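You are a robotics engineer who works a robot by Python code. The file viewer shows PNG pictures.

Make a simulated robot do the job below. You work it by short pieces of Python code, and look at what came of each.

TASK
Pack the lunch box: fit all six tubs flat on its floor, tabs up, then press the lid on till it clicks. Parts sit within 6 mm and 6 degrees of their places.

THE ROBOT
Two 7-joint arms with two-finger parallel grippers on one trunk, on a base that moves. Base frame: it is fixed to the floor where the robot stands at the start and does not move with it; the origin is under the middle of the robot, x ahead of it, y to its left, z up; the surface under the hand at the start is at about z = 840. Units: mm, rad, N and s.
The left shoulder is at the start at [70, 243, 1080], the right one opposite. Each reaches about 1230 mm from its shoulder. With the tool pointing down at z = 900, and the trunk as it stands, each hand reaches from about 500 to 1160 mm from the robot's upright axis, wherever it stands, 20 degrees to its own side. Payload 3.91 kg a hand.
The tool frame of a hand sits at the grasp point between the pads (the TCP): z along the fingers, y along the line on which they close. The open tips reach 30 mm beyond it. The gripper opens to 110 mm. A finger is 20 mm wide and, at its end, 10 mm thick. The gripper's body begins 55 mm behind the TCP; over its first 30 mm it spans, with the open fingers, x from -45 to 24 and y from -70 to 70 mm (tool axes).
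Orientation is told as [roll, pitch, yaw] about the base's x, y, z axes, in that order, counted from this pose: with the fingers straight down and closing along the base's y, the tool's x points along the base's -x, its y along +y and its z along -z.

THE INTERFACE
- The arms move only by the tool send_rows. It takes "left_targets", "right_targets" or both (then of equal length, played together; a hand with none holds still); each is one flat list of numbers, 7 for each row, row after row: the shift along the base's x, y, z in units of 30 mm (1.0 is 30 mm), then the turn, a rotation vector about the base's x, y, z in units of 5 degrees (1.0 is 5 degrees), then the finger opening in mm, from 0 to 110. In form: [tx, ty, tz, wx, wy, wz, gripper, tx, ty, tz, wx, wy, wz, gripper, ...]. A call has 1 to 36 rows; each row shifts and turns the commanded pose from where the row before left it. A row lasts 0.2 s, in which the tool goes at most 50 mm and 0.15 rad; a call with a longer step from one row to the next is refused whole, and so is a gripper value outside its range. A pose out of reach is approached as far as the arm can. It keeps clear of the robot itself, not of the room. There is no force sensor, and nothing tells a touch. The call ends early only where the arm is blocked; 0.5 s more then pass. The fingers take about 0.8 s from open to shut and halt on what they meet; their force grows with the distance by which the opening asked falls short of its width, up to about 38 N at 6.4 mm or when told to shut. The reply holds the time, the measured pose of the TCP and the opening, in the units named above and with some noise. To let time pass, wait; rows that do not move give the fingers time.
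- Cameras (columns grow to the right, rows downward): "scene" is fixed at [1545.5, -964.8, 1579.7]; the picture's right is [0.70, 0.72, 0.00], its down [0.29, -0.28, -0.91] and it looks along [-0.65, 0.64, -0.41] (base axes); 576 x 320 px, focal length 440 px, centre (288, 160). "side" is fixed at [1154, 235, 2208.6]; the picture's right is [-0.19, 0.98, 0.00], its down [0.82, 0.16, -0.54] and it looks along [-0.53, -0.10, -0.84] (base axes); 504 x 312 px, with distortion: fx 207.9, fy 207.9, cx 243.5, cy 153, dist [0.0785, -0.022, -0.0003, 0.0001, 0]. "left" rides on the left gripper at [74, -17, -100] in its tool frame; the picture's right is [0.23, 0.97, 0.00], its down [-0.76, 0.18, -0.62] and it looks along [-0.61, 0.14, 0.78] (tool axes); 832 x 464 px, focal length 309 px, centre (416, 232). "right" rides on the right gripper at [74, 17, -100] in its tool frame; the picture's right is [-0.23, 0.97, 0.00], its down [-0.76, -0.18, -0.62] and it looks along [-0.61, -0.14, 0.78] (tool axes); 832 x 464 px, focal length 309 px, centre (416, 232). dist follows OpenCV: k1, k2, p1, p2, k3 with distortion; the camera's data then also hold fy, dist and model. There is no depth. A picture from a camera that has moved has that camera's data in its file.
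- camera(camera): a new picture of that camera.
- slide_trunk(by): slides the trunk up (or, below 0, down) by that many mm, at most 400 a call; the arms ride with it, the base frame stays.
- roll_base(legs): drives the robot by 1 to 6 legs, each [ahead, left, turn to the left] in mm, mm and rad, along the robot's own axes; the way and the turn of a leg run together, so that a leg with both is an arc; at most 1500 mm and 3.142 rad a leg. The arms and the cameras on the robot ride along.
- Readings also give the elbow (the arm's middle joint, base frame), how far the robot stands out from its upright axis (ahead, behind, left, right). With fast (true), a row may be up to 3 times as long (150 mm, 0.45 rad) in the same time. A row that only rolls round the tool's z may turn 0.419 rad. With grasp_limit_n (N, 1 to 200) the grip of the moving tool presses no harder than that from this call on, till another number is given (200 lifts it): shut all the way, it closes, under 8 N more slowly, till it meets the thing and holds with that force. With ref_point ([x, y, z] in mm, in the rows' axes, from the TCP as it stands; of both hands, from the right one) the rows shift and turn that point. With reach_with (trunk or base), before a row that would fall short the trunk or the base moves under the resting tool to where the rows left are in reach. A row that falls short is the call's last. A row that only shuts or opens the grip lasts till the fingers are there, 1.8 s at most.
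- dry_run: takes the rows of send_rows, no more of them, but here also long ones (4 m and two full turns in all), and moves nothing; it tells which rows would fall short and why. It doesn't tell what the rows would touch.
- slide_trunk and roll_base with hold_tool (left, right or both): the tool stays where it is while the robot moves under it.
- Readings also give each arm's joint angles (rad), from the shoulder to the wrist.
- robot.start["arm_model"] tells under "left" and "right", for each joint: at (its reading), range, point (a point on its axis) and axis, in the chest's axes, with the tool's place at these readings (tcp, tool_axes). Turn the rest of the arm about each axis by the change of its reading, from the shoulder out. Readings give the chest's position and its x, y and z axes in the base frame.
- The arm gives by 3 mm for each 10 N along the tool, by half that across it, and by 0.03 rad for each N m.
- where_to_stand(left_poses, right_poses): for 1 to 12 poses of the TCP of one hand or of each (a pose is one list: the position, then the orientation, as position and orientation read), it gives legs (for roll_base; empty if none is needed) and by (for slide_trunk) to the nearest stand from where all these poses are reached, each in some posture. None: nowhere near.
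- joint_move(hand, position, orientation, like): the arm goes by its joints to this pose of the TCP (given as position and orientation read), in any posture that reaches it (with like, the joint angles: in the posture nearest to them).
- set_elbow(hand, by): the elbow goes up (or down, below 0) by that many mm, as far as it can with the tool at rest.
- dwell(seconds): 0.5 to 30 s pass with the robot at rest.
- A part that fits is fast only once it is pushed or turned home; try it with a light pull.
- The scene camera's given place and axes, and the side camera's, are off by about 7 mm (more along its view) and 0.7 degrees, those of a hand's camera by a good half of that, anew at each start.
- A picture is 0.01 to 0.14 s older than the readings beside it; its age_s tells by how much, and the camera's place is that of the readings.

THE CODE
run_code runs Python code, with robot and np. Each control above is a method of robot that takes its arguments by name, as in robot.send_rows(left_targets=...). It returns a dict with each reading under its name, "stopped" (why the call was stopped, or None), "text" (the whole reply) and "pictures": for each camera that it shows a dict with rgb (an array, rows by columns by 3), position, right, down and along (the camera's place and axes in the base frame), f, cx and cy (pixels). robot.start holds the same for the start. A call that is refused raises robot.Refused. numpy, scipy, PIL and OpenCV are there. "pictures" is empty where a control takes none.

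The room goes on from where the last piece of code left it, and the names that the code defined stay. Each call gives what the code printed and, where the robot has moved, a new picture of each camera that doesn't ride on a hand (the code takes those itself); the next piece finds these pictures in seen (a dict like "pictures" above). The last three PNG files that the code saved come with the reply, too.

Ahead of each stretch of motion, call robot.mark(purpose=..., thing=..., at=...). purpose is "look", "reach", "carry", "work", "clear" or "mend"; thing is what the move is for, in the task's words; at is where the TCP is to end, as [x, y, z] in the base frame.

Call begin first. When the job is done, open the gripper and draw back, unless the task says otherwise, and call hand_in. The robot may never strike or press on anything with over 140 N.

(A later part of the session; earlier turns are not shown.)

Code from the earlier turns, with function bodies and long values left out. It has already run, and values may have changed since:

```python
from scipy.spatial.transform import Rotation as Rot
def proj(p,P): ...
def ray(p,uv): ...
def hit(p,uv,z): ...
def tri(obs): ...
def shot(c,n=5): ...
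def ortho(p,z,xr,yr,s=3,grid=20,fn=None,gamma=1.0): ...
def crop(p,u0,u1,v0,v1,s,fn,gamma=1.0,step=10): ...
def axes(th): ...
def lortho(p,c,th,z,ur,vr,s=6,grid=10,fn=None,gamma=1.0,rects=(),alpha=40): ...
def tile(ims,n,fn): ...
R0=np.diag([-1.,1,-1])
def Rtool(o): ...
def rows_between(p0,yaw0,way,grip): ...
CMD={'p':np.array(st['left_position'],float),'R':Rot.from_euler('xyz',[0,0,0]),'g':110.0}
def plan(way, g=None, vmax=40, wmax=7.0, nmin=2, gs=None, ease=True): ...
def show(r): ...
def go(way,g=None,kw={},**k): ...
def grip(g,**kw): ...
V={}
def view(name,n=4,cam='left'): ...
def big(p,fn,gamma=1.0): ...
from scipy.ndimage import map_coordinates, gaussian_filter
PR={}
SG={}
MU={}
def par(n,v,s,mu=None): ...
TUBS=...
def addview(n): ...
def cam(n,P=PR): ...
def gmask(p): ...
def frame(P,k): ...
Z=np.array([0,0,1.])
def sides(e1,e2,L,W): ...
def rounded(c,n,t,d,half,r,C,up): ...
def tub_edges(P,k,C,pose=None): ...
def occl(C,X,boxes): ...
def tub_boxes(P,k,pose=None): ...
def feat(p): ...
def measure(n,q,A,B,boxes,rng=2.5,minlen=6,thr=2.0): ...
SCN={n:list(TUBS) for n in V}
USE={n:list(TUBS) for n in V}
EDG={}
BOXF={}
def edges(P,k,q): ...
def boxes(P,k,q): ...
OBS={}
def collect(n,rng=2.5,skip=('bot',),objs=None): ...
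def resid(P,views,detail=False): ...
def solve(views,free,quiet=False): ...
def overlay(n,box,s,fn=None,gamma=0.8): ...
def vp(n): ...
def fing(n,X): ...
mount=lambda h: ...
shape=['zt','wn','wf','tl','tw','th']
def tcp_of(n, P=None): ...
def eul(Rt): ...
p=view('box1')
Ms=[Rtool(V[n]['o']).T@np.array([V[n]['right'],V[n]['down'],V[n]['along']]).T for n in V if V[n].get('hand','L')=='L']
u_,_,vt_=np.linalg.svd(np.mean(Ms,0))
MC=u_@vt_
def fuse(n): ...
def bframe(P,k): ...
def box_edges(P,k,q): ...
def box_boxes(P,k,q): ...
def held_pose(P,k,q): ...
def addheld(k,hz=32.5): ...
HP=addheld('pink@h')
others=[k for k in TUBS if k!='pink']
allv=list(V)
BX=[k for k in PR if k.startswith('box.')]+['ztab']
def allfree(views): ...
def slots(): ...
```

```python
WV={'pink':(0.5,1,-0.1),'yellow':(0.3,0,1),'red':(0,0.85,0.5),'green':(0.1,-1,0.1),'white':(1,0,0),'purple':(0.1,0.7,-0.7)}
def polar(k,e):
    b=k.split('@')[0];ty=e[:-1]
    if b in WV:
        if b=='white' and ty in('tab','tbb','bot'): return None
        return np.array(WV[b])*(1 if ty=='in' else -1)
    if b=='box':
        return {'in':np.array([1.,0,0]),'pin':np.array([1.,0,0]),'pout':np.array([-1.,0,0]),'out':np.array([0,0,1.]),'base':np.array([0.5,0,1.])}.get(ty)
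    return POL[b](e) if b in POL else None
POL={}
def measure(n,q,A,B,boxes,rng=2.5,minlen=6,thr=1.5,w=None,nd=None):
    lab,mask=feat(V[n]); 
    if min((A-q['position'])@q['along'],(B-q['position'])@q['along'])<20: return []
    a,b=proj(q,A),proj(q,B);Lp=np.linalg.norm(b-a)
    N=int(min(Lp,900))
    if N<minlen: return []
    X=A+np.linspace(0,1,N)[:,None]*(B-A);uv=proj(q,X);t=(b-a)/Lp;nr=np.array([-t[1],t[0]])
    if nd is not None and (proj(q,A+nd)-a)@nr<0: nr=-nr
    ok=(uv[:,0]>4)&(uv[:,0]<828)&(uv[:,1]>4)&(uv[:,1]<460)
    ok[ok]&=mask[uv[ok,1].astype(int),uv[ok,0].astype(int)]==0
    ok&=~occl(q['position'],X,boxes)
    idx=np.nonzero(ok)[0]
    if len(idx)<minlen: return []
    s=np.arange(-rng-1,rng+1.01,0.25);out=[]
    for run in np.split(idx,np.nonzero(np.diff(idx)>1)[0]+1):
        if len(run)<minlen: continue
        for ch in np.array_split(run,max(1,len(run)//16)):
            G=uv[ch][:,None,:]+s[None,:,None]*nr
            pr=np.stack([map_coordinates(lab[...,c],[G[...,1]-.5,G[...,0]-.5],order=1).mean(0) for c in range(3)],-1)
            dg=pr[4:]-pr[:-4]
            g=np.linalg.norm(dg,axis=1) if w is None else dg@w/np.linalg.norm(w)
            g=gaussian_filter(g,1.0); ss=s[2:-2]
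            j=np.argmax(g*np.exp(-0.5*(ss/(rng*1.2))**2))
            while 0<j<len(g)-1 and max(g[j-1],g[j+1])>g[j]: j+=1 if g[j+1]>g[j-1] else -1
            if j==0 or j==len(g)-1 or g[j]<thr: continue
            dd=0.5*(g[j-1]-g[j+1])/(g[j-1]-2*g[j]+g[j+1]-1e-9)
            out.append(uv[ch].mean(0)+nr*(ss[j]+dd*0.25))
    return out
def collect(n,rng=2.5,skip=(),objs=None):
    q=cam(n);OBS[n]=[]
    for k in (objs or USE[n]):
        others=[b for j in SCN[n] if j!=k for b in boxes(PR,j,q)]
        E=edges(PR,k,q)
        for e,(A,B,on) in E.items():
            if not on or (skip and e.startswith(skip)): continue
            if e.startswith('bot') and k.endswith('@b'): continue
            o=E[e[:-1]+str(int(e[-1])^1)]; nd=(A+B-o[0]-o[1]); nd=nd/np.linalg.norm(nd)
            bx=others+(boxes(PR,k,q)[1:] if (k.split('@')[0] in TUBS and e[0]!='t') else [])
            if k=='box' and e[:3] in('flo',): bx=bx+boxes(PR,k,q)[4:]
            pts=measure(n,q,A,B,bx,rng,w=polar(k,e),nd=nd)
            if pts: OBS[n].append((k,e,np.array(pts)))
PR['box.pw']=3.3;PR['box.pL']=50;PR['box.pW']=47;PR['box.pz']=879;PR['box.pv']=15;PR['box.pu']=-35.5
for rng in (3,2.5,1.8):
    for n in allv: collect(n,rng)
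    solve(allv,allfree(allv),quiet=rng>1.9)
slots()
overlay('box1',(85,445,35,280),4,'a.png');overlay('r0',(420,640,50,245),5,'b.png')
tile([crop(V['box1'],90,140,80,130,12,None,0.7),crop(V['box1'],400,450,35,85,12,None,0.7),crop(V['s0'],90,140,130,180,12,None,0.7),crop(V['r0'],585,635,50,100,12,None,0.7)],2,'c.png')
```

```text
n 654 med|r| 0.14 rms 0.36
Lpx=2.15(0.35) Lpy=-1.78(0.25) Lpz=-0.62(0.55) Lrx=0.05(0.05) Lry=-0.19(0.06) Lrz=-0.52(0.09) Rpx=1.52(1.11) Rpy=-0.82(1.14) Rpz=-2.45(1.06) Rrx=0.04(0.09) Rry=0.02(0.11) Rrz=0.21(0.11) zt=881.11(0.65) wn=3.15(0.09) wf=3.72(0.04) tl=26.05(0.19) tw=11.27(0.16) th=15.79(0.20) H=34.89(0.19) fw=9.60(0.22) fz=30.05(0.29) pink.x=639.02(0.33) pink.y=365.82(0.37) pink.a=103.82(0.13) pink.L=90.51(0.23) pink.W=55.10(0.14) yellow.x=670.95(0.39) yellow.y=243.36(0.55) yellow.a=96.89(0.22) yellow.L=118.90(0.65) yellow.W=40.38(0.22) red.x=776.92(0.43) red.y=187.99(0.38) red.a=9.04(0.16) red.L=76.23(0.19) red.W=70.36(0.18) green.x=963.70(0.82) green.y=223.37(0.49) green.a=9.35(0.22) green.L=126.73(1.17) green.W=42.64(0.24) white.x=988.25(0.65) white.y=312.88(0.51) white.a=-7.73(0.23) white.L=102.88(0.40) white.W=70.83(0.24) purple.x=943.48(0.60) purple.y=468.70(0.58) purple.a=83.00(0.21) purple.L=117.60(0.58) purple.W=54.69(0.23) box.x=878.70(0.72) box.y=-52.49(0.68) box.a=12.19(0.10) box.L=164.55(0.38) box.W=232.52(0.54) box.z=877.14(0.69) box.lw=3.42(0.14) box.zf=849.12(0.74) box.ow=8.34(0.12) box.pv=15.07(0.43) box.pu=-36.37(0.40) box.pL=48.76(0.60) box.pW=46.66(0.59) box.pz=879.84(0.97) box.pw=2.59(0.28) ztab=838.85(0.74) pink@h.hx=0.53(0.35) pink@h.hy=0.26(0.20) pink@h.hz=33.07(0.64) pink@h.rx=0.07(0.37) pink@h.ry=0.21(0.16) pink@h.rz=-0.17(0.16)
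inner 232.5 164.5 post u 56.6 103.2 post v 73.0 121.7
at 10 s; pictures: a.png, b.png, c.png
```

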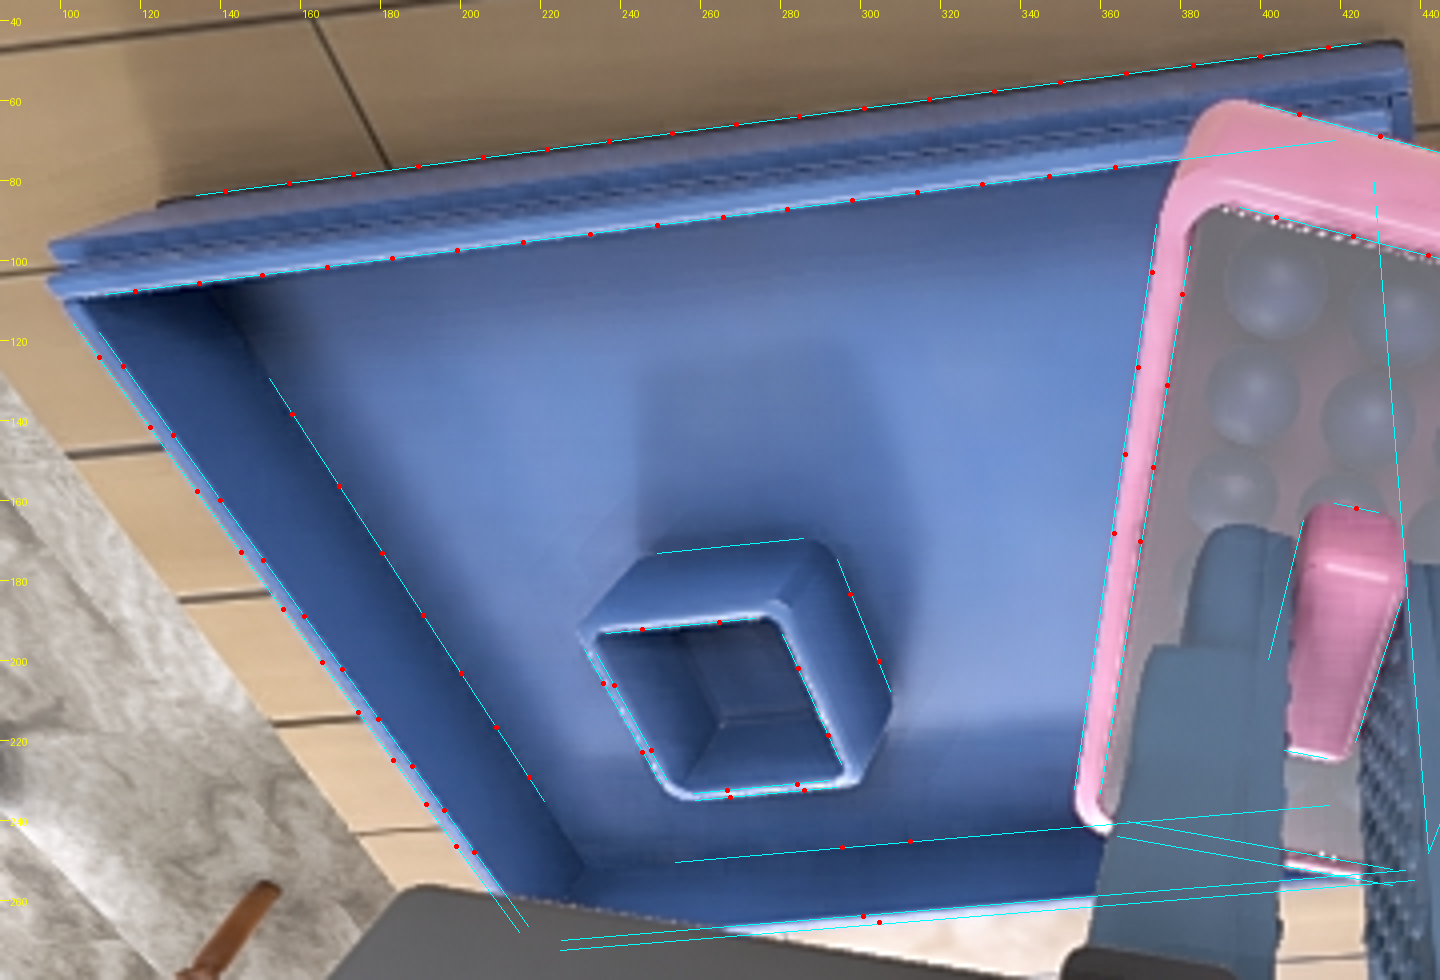

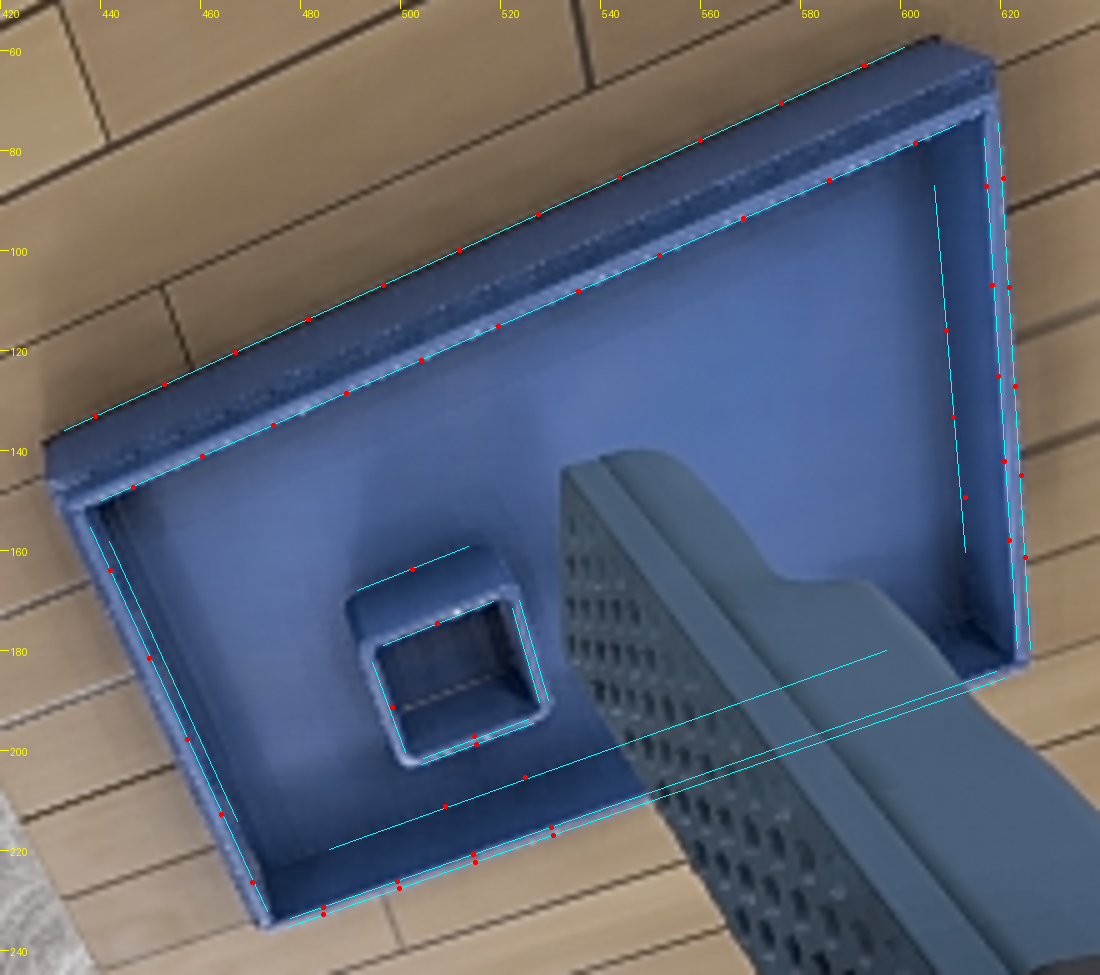

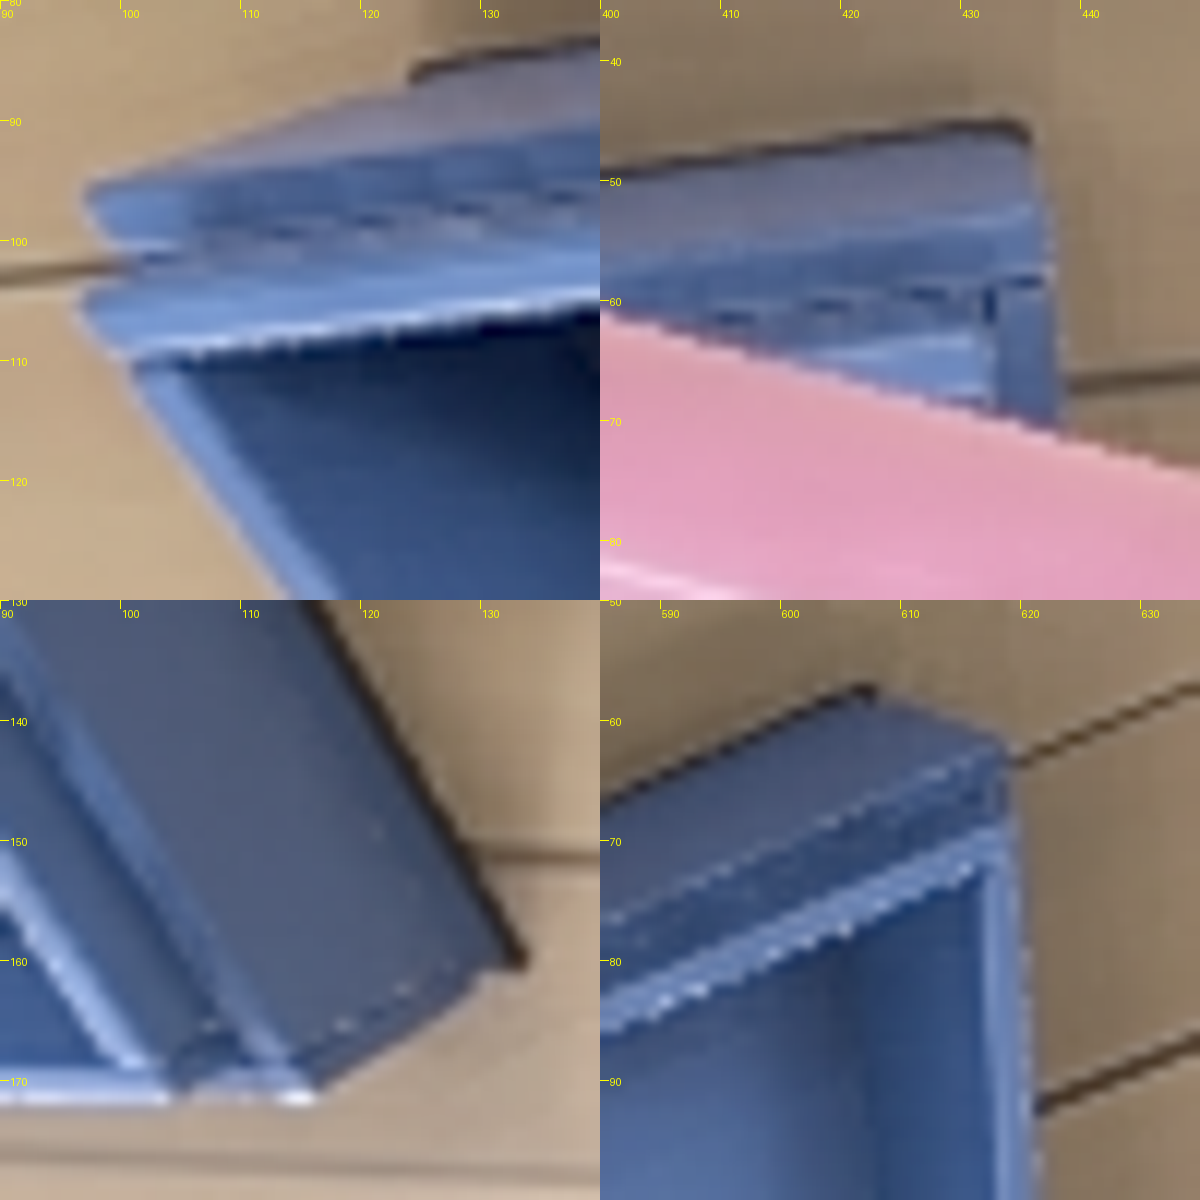

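```python
def bpt(u,v,P=PR):
    c,e1,e2=frame(P,'box'); return c+e1*(v-P['box.L']/2)+e2*(u-P['box.W']/2)
def buv(X,P=PR):
    c,e1,e2=frame(P,'box'); d=np.array([X[0],X[1],0])-c; return np.array([d@e2+P['box.W']/2,d@e1+P['box.L']/2])
def heldstate(k,n):
    c,e1,e2,up=held_pose(PR,k,V[n]); b=k.split('@')[0]
    cb=c-up*PR['H']; a=np.degrees(np.arctan2(e1[1],e1[0]))-PR['box.a']
    _,b1,b2=frame(PR,'box')
    cs=np.array([buv(cb+i*e1*PR[b+'.L']/2+j*e2*PR[b+'.W']/2) for i in(-1,1) for j in(-1,1)])
    print(k,n,'bottom centre uv',buv(cb).round(2),'z',cb[2].round(1),'top z',c[2].round(1),'ang',round(a,2),'lean(u,v) deg',np.degrees([up@b2,up@b1]).round(2),'u',cs[:,0].min().round(1),cs[:,0].max().round(1),'v',cs[:,1].min().round(1),cs[:,1].max().round(1))
    return cb,a,up,c
def cmd_for(k,n,u,v,zb,ang,level=True):
    # command that brings the held tub's bottom centre to (u,v,zb) at angle ang to the box, from the state seen in view n
    cb,a,up,c=heldstate(k,n); t,Rt=tcp_of(n,PR)
    da=(ang-a+180)%360-180
    dR=Rot.from_rotvec([0,0,np.radians(da)])
    if level: dR=dR*Rot.from_rotvec(np.cross(up,Z))
    t2=bpt(u,v)+Z*zb-dR.apply(cb-t)
    e=(dR*CMD['R']).as_euler('xyz',degrees=True)
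    return list(CMD['p']+t2-t)+[e[2],e[0],e[1]]
w=cmd_for('pink@h','box1',28.4,116,890,0,level=False);print(np.round(w,2))
robot.mark(purpose='carry',thing='pink tub',at=[w[0],w[1],914])
r=go([[w[0]-25,w[1]+45,985,w[3]-4],w])
def newview(name,scn,use,n=4):
    p=view(name,n);fuse(name);addview(name);p['name']=name;SCN[name]=scn;USE[name]=use;return p
p=newview('pinkH',others+['pink@h','box'],['pink@h','box'])
big(p,'a.png',0.8)
overlay('pinkH',(300,700,0,330),4,'b.png')
```

```text
pink@h box1 bottom centre uv [221.88  32.98] z 935.4 top z 970.3 ang -19.98 lean(u,v) deg [-0.02  0.42] u 180.5 263.2 v -19.0 84.9
[ 932.06 -131.27  954.62   11.98    0.      0.  ]
t 11.6 pos [932.0, -134.1, 956.8] ori [ 0.06  0.17 12.2 ] gap 10.9 stop None | cmd [ 932.1 -131.3  954.6] [ 0.    0.   11.98] | q [1.588, 0.099, -1.435, 1.079, 1.515, -1.696, 1.189] elb [610.5, 258.3, 1099.3] chest [13.1, -2.0, 1080.9]
pinkH mount [  73.85  -16.84 -101.3 ] [-0.6062  0.1426  0.7824]
at 12 s; pictures: scene, side, a.png, b.png
```

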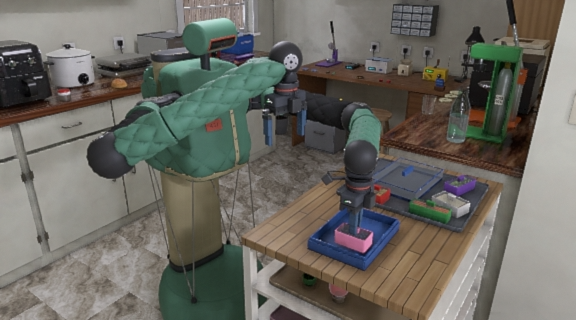

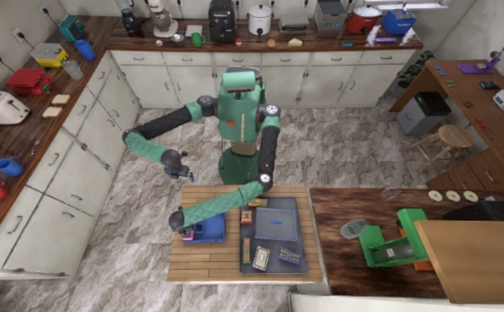

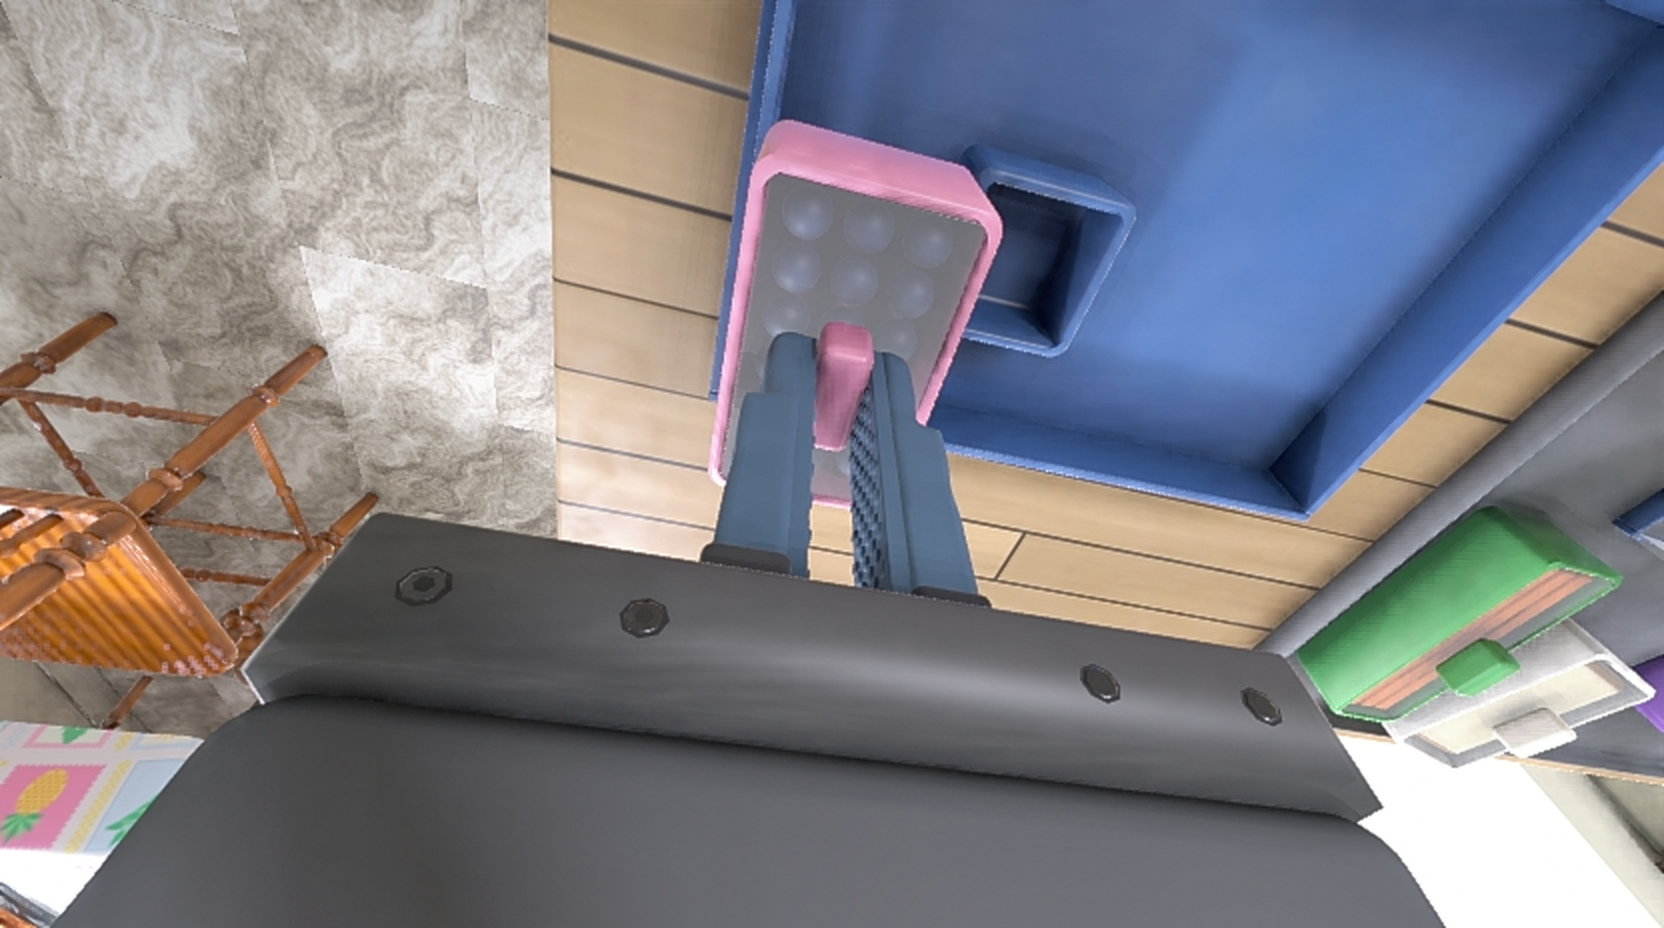

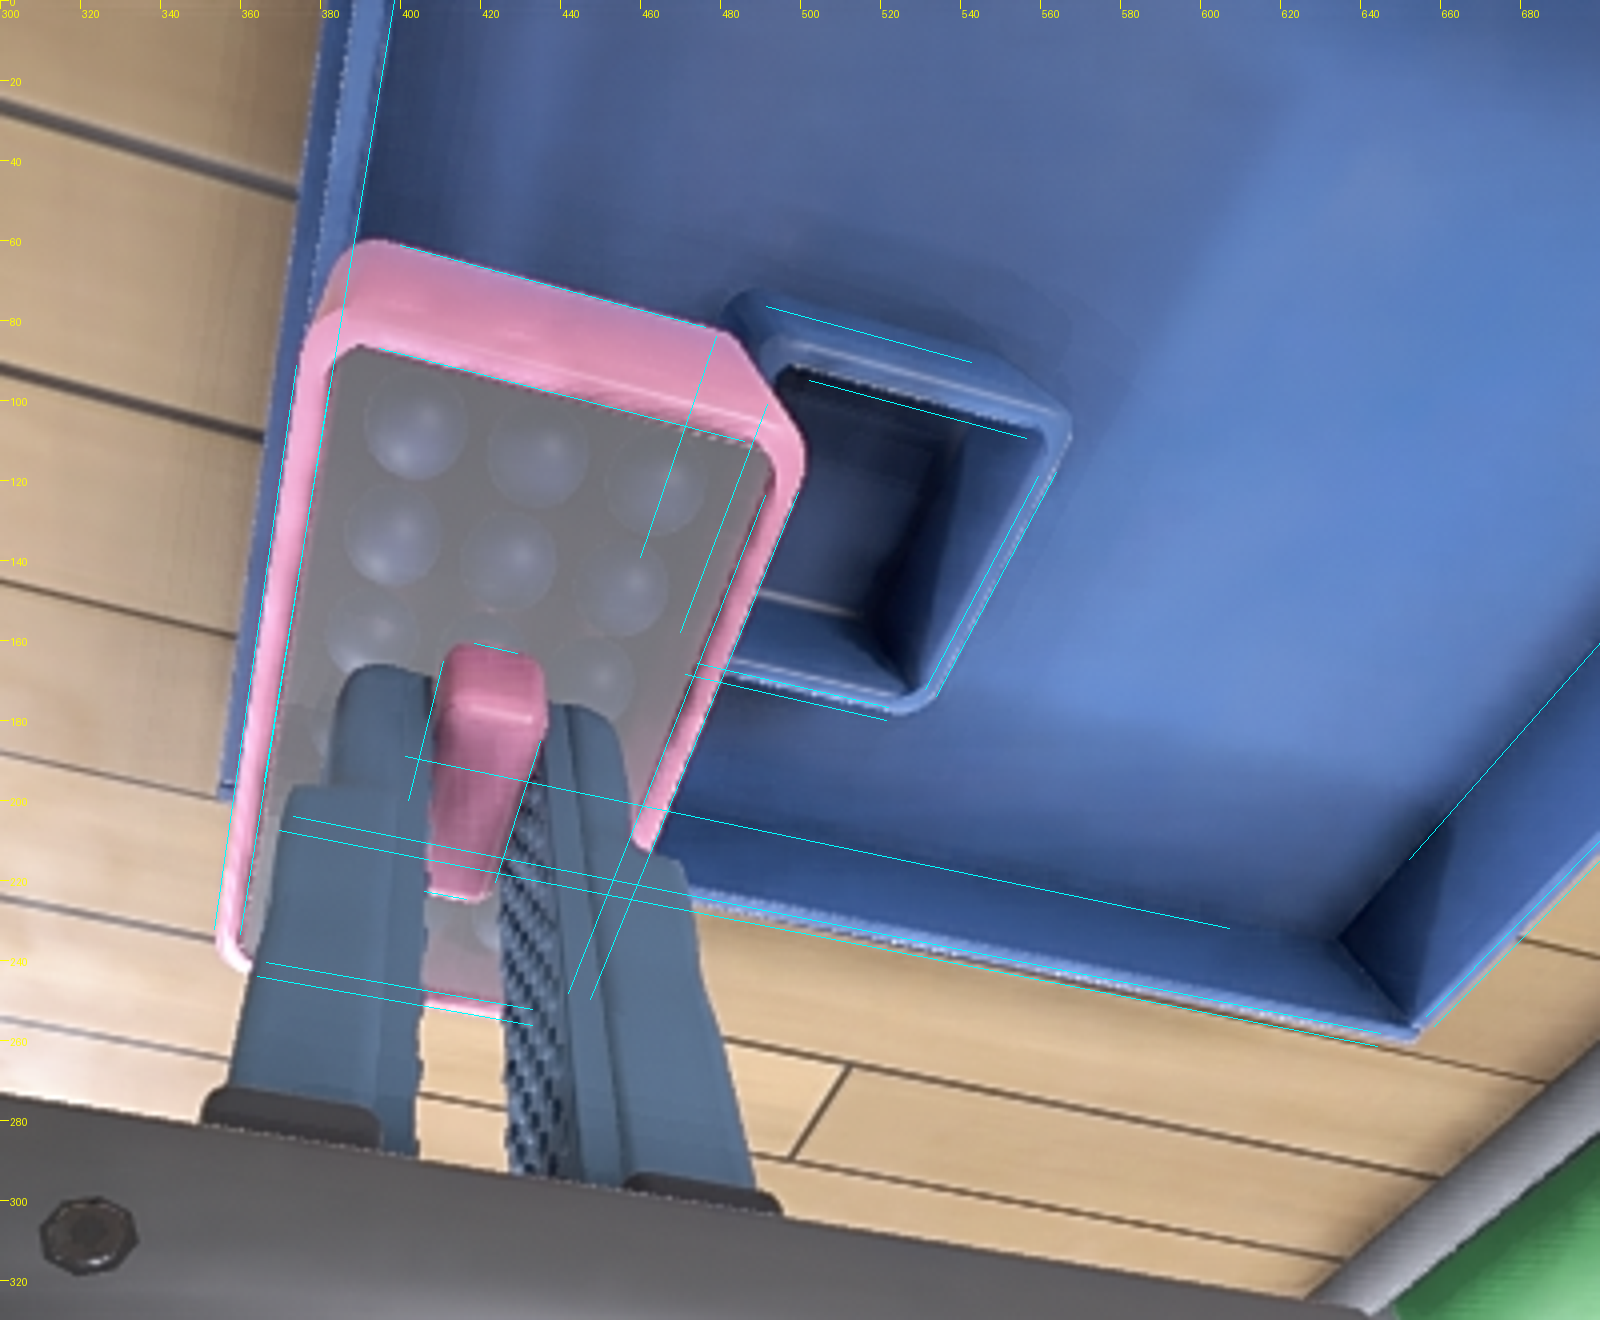

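```python
for a in 'xyz': SG['pinkH.p'+a]=1.0
collect('pinkH',4);solve(['pinkH'],vp('pinkH'),quiet=True)
allv=list(V)
for rng in (2.5,1.8):
    for n in allv: collect(n,rng)
    solve(allv,allfree(allv),quiet=rng>1.9)
slots()
for n in allv: print(n,[float(round(PR[k],2)) for k in vp(n)])
heldstate('pink@h','pinkH')
overlay('pinkH',(340,832,0,280),3,'b.png');overlay('pinkH',(350,580,20,230),6,'a.png')
```

```text
n 761 med|r| 0.15 rms 0.36
Lpx=2.20(0.35) Lpy=-1.75(0.24) Lpz=-0.68(0.55) Lrx=0.04(0.04) Lry=-0.19(0.05) Lrz=-0.46(0.08) Rpx=1.82(1.05) Rpy=-0.77(1.03) Rpz=-2.05(1.01) Rrx=0.02(0.09) Rry=0.01(0.10) Rrz=0.25(0.10) zt=881.14(0.62) wn=3.14(0.09) wf=3.66(0.04) tl=26.03(0.18) tw=11.28(0.16) th=15.74(0.20) H=34.90(0.19) fw=9.61(0.21) fz=30.05(0.29) pink.x=638.98(0.33) pink.y=365.86(0.37) pink.a=103.76(0.12) pink.L=90.48(0.22) pink.W=55.06(0.13) yellow.x=670.80(0.38) yellow.y=243.34(0.53) yellow.a=96.84(0.21) yellow.L=118.91(0.64) yellow.W=40.34(0.22) red.x=776.78(0.39) red.y=187.88(0.35) red.a=9.00(0.16) red.L=76.14(0.18) red.W=70.29(0.17) green.x=963.57(0.75) green.y=223.14(0.44) green.a=9.33(0.21) green.L=126.75(1.15) green.W=42.58(0.24) white.x=988.15(0.56) white.y=312.62(0.46) white.a=-7.76(0.23) white.L=102.82(0.38) white.W=70.78(0.23) purple.x=943.54(0.54) purple.y=468.68(0.54) purple.a=82.97(0.21) purple.L=118.04(0.58) purple.W=54.65(0.23) box.x=878.33(0.60) box.y=-52.57(0.53) box.a=12.16(0.08) box.L=164.36(0.31) box.W=232.06(0.44) box.z=877.08(0.65) box.lw=3.76(0.09) box.zf=849.45(0.68) box.ow=8.33(0.12) box.pv=15.06(0.17) box.pu=-36.45(0.16) box.pL=49.88(0.26) box.pW=47.99(0.43) box.pz=879.31(0.70) box.pw=3.58(0.12) ztab=838.76(0.70) pink@h.hx=0.53(0.34) pink@h.hy=0.28(0.20) pink@h.hz=33.11(0.62) pink@h.rx=0.16(0.35) pink@h.ry=0.30(0.15) pink@h.rz=-0.13(0.14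)
inner 232.1 164.4 post u 55.6 103.6 post v 72.3 122.2
s0 [-0.28, -0.63, -0.01, -0.03, 0.06, -0.02]
pink1 [-0.2, 0.45, 0.51, -0.02, 0.02, 0.05]
pink2 [-0.04, 0.37, -0.55, -0.0, -0.02, 0.02]
r0 [-0.07, -0.03, 0.08, -0.0, 0.0, -0.01]
pink3 [0.77, -0.32, -0.31, -0.04, -0.04, 0.01]
pink4 [-0.0, -0.0, -0.0, 0.04, 0.0, 0.02]
box1 [-0.36, 0.12, -0.05, -0.01, -0.04, -0.0]
pinkH [0.73, 0.16, 1.03, 0.01, -0.0, -0.05]
pink@h pinkH bottom centre uv [ 25.38 117.27] z 890.4 top z 925.3 ang 0.11 lean(u,v) deg [0.08 0.51] u -2.2 53.0 v 72.0 162.6
at 12 s; pictures: b.png, a.png
```

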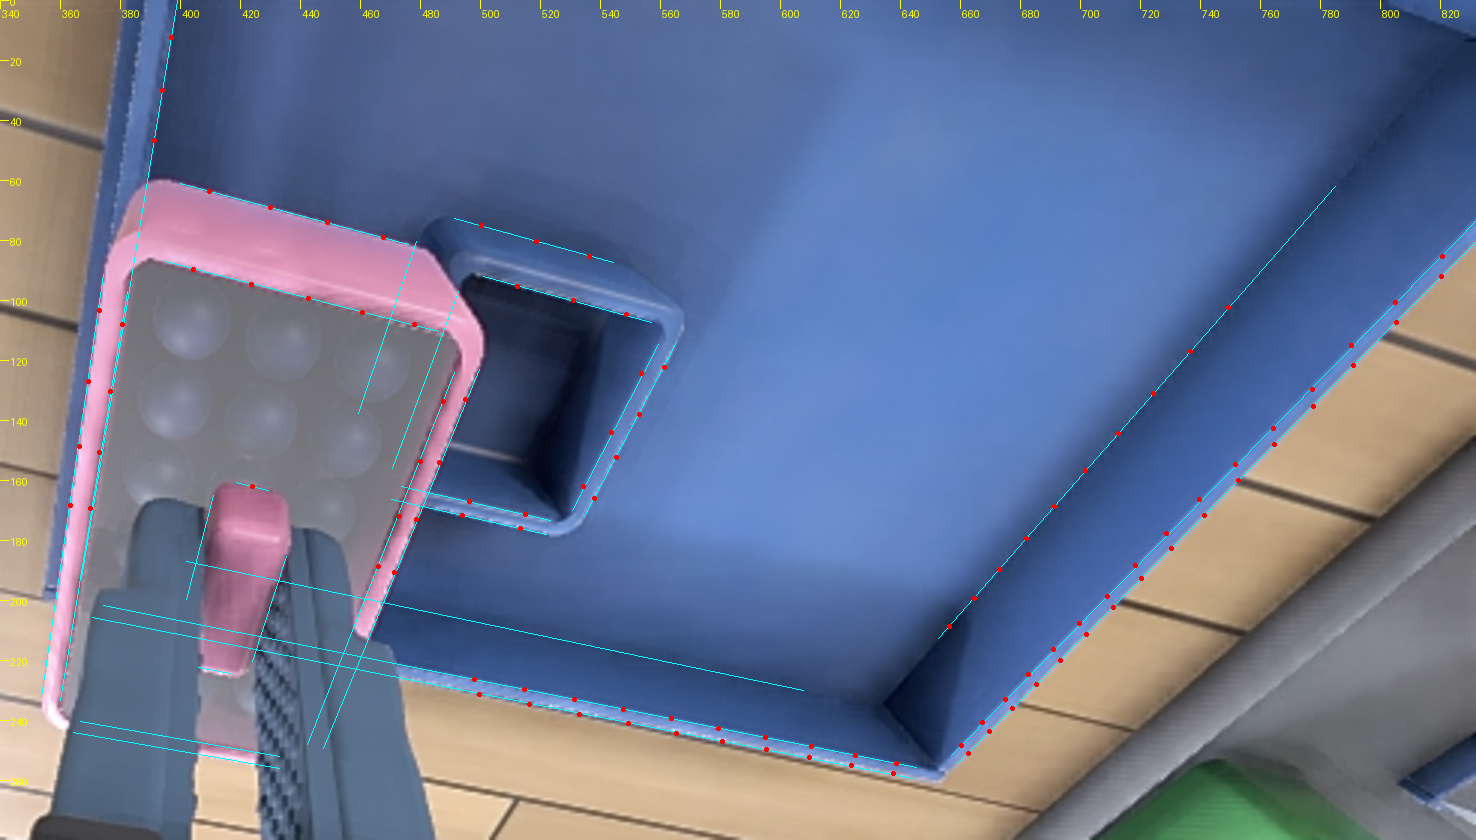

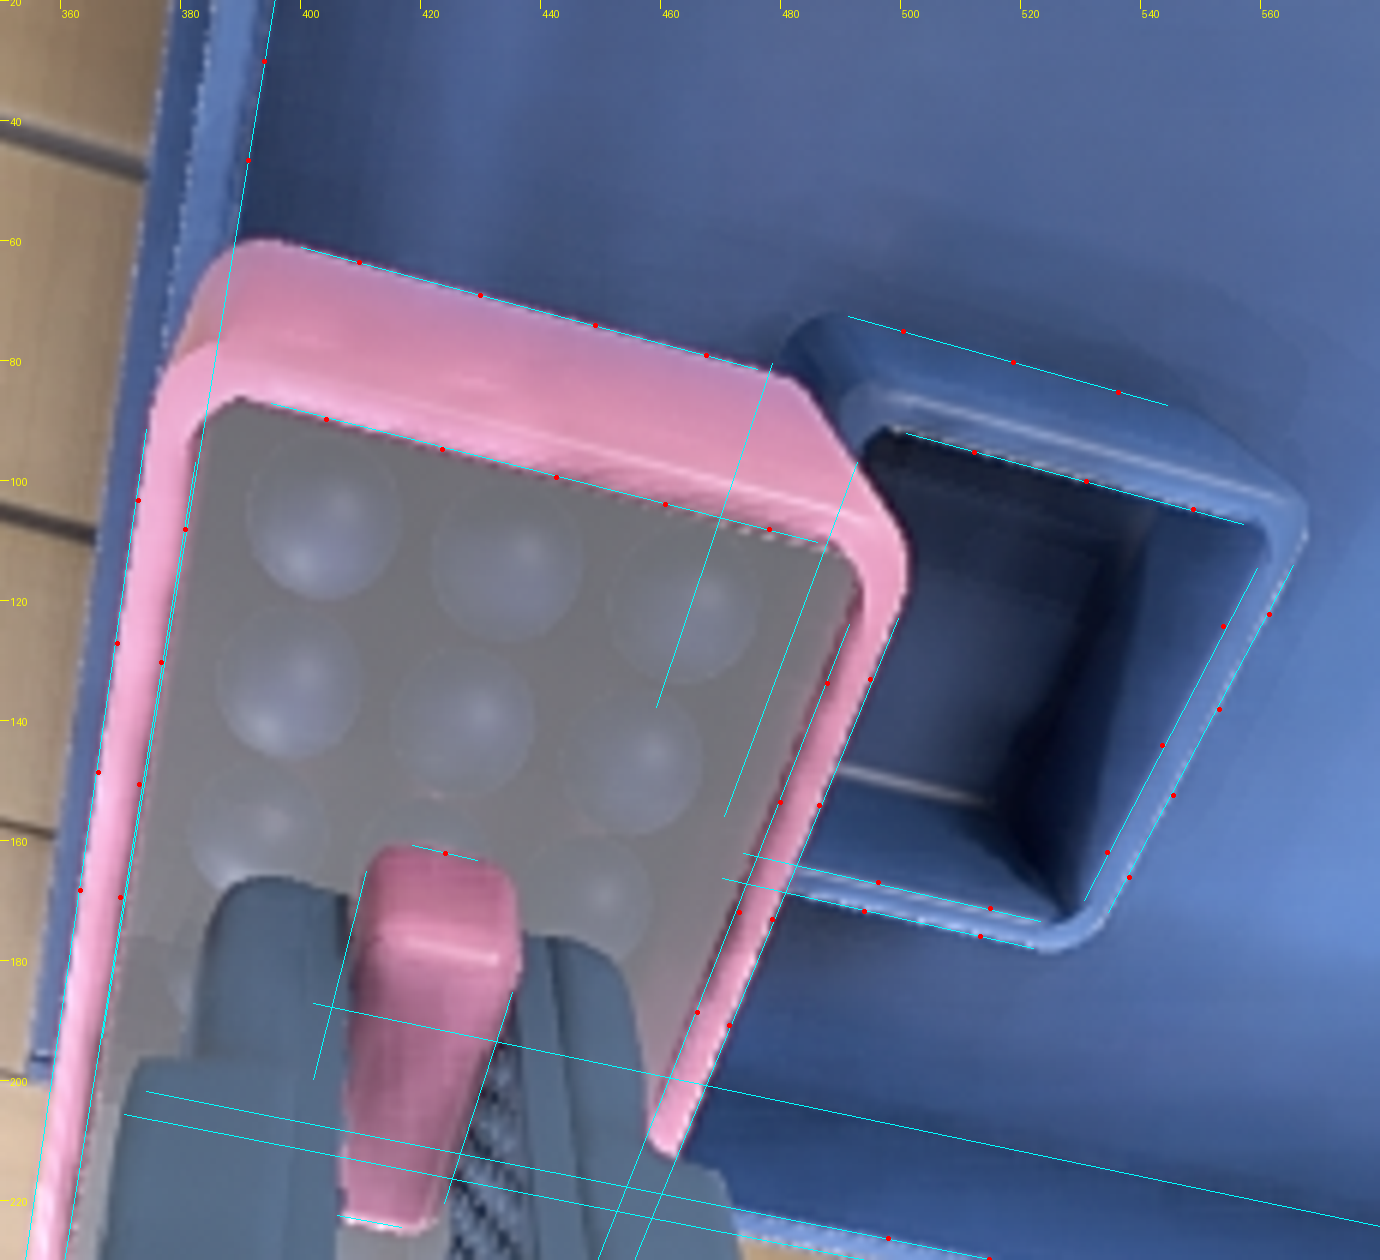

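```python
def track(name,k,scn,use,free=(),rng=(4,2.5,1.8),quiet=True,n=4):
    p=newview(name,scn,use,n)
    for a in 'xyz': SG[name+'.p'+a]=1.0; SG[name+'.r'+a]=0.1
    for g in rng:
        collect(name,g); solve([name],vp(name)+list(free),quiet=True)
    r=resid(PR,[name])*0.4
    print('fit n',len(r),'med',np.median(abs(r)).round(2),'rms',r.std().round(2),'dv',[float(round(PR[j],2)) for j in vp(name)],{j:round(float(PR[j]),2) for j in free})
    t,Rt=tcp_of(name,PR); print('tcp',t.round(1),'minus cmd',(t-CMD['p']).round(1),eul(Rt).round(2))
    if k: heldstate(k,name)
def inhand(k):
    # keep the in-hand pose as a prior, but let it slip
    fr=[k+'.'+a for a in ['hx','hy','hz','rx','ry','rz']]
    for j in fr: MU[j]=PR[j]
    return fr
w=cmd_for('pink@h','pinkH',27.8,117,883,0);print(np.round(w,2))
r=go([w],vmax=10)
track('pinkH2','pink@h',others+['pink@h','box'],['pink@h','box'])
overlay('pinkH2',(350,580,20,230),6,'a.png')
```

```text
pink@h pinkH bottom centre uv [ 25.38 117.27] z 890.4 top z 925.3 ang 0.11 lean(u,v) deg [0.08 0.51] u -2.2 53.0 v 72.0 162.6
[ 9.3071e+02 -1.2919e+02  9.4722e+02  1.1860e+01  9.0000e-02 -5.1000e-01]
t 12.4 pos [928.9, -132.2, 950.3] ori [ 0.   -0.46 12.09] gap 10.9 stop None | cmd [ 930.7 -129.2  947.2] [ 0.09 -0.51 11.86] | q [1.58, 0.11, -1.438, 1.101, 1.501, -1.682, 1.197] elb [613.2, 264.9, 1089.2] chest [12.9, -1.9, 1080.9]
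pinkH2 mount [ 72.83 -16.65 -98.69] [-0.6058  0.1416  0.783 ]
fit n 107 med 0.17 rms 0.27 dv [0.99, -0.11, 1.0, -0.08, -0.04, 0.06] {}
tcp [ 930.3 -132.1  950.6] minus cmd [-0.4 -2.9  3.3] [-0.09 -0.41 12.11]
pink@h pinkH2 bottom centre uv [ 27.4  116.06] z 882.5 top z 917.4 ang 0.08 lean(u,v) deg [ 0.25 -0.11] u -0.2 55.0 v 70.8 161.3
at 12 s; pictures: scene, side, a.png
```

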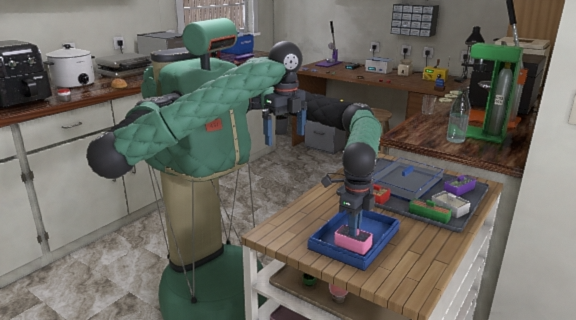

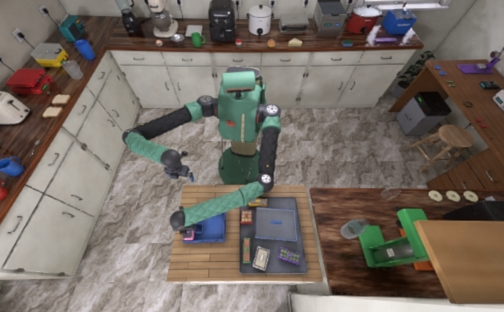

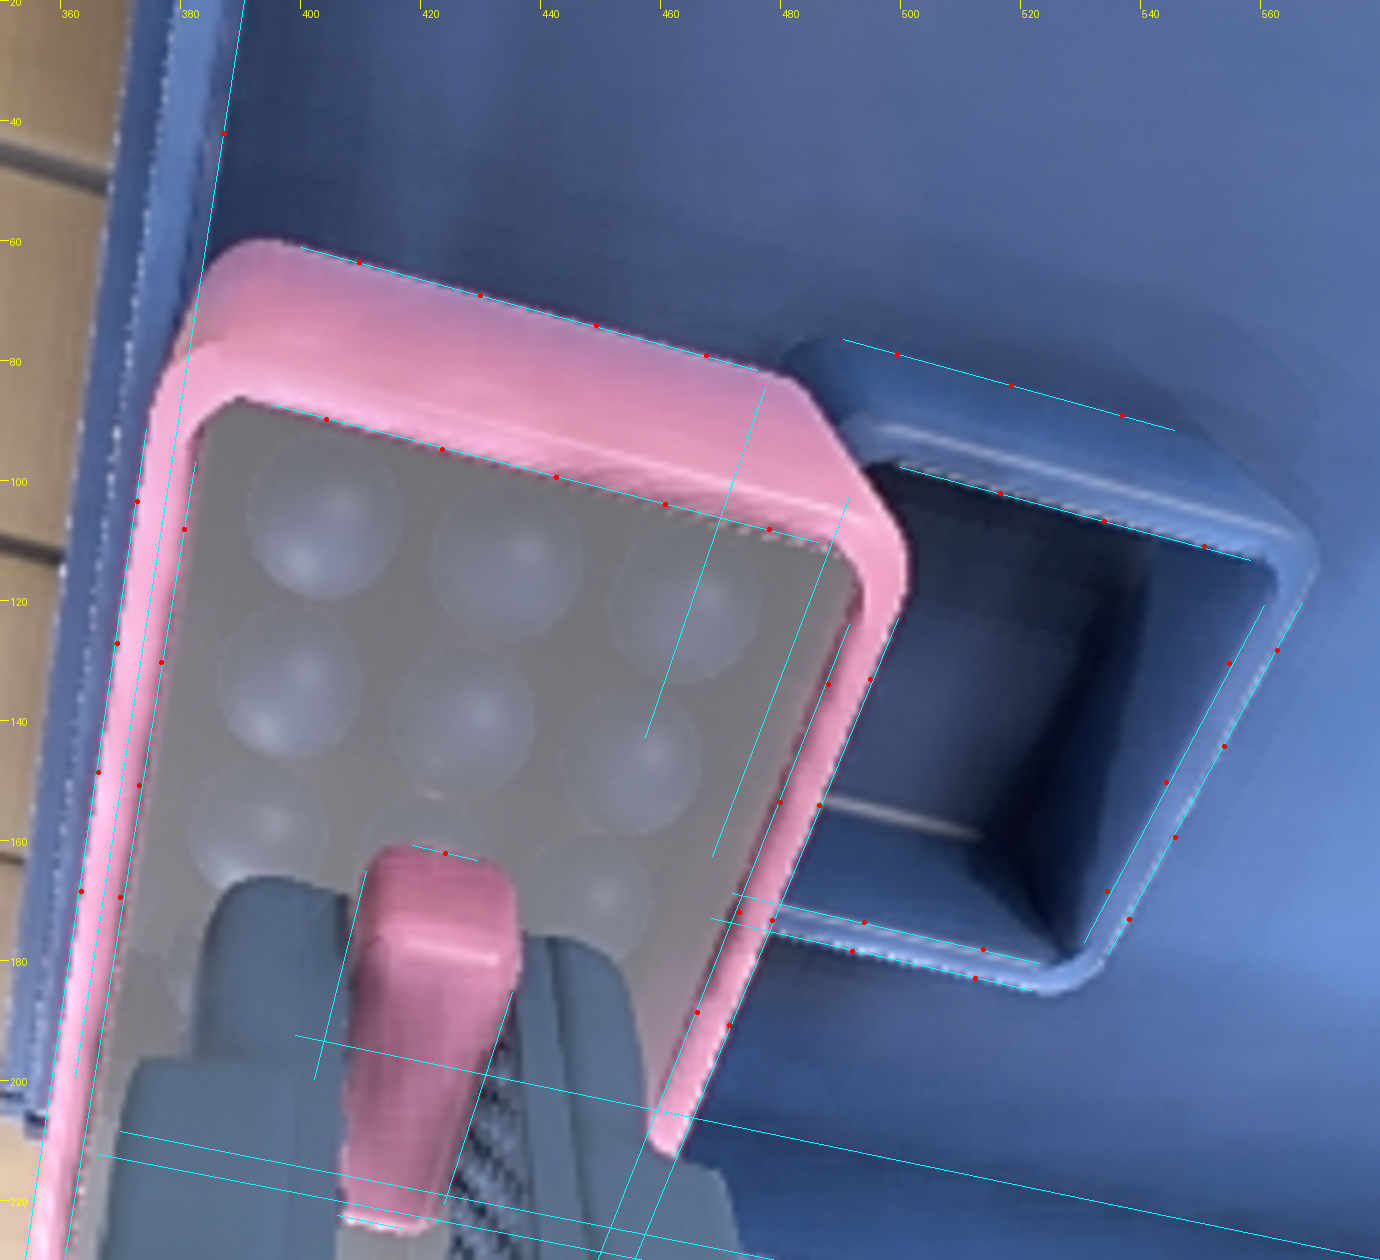

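```python
w=cmd_for('pink@h','pinkH2',27.85,116.8,871,0,level=False);print(np.round(w,2))
r=go([w],vmax=6)
track('pinkH3','pink@h',others+['pink@h','box'],['pink@h','box'],free=inhand('pink@h'))
overlay('pinkH3',(340,580,20,260),6,'a.png')
```

```text
pink@h pinkH2 bottom centre uv [ 27.4  116.06] z 882.5 top z 917.4 ang 0.08 lean(u,v) deg [ 0.25 -0.11] u -0.2 55.0 v 70.8 161.3
[ 9.3133e+02 -1.2859e+02  9.3567e+02  1.1780e+01  9.0000e-02 -5.1000e-01]
t 13.2 pos [929.1, -130.9, 936.9] ori [ 0.   -0.46 12.09] gap 10.9 stop None | cmd [ 931.3 -128.6  935.7] [ 0.09 -0.51 11.78] | q [1.567, 0.112, -1.44, 1.105, 1.492, -1.674, 1.197] elb [614.3, 263.2, 1085.2] chest [13.0, -2.2, 1080.9]
pinkH3 mount [  72.42  -16.22 -101.08] [-0.6064  0.1411  0.7826]
fit n 112 med 0.2 rms 0.36 dv [0.48, -0.17, -0.22, 0.03, -0.12, -0.11] {'pink@h.hx': 0.23, 'pink@h.hy': 0.23, 'pink@h.hz': 33.1, 'pink@h.rx': 0.24, 'pink@h.ry': 0.44, 'pink@h.rz': -0.19}
tcp [ 930.2 -130.6  937.2] minus cmd [-1.1 -2.   1.5] [-0.04 -0.55 11.96]
pink@h pinkH3 bottom centre uv [ 28.82 116.64] z 869.2 top z 904.1 ang -0.01 lean(u,v) deg [ 0.28 -0.11] u 1.3 56.4 v 71.4 161.9
at 13 s; pictures: scene, side, a.png
```

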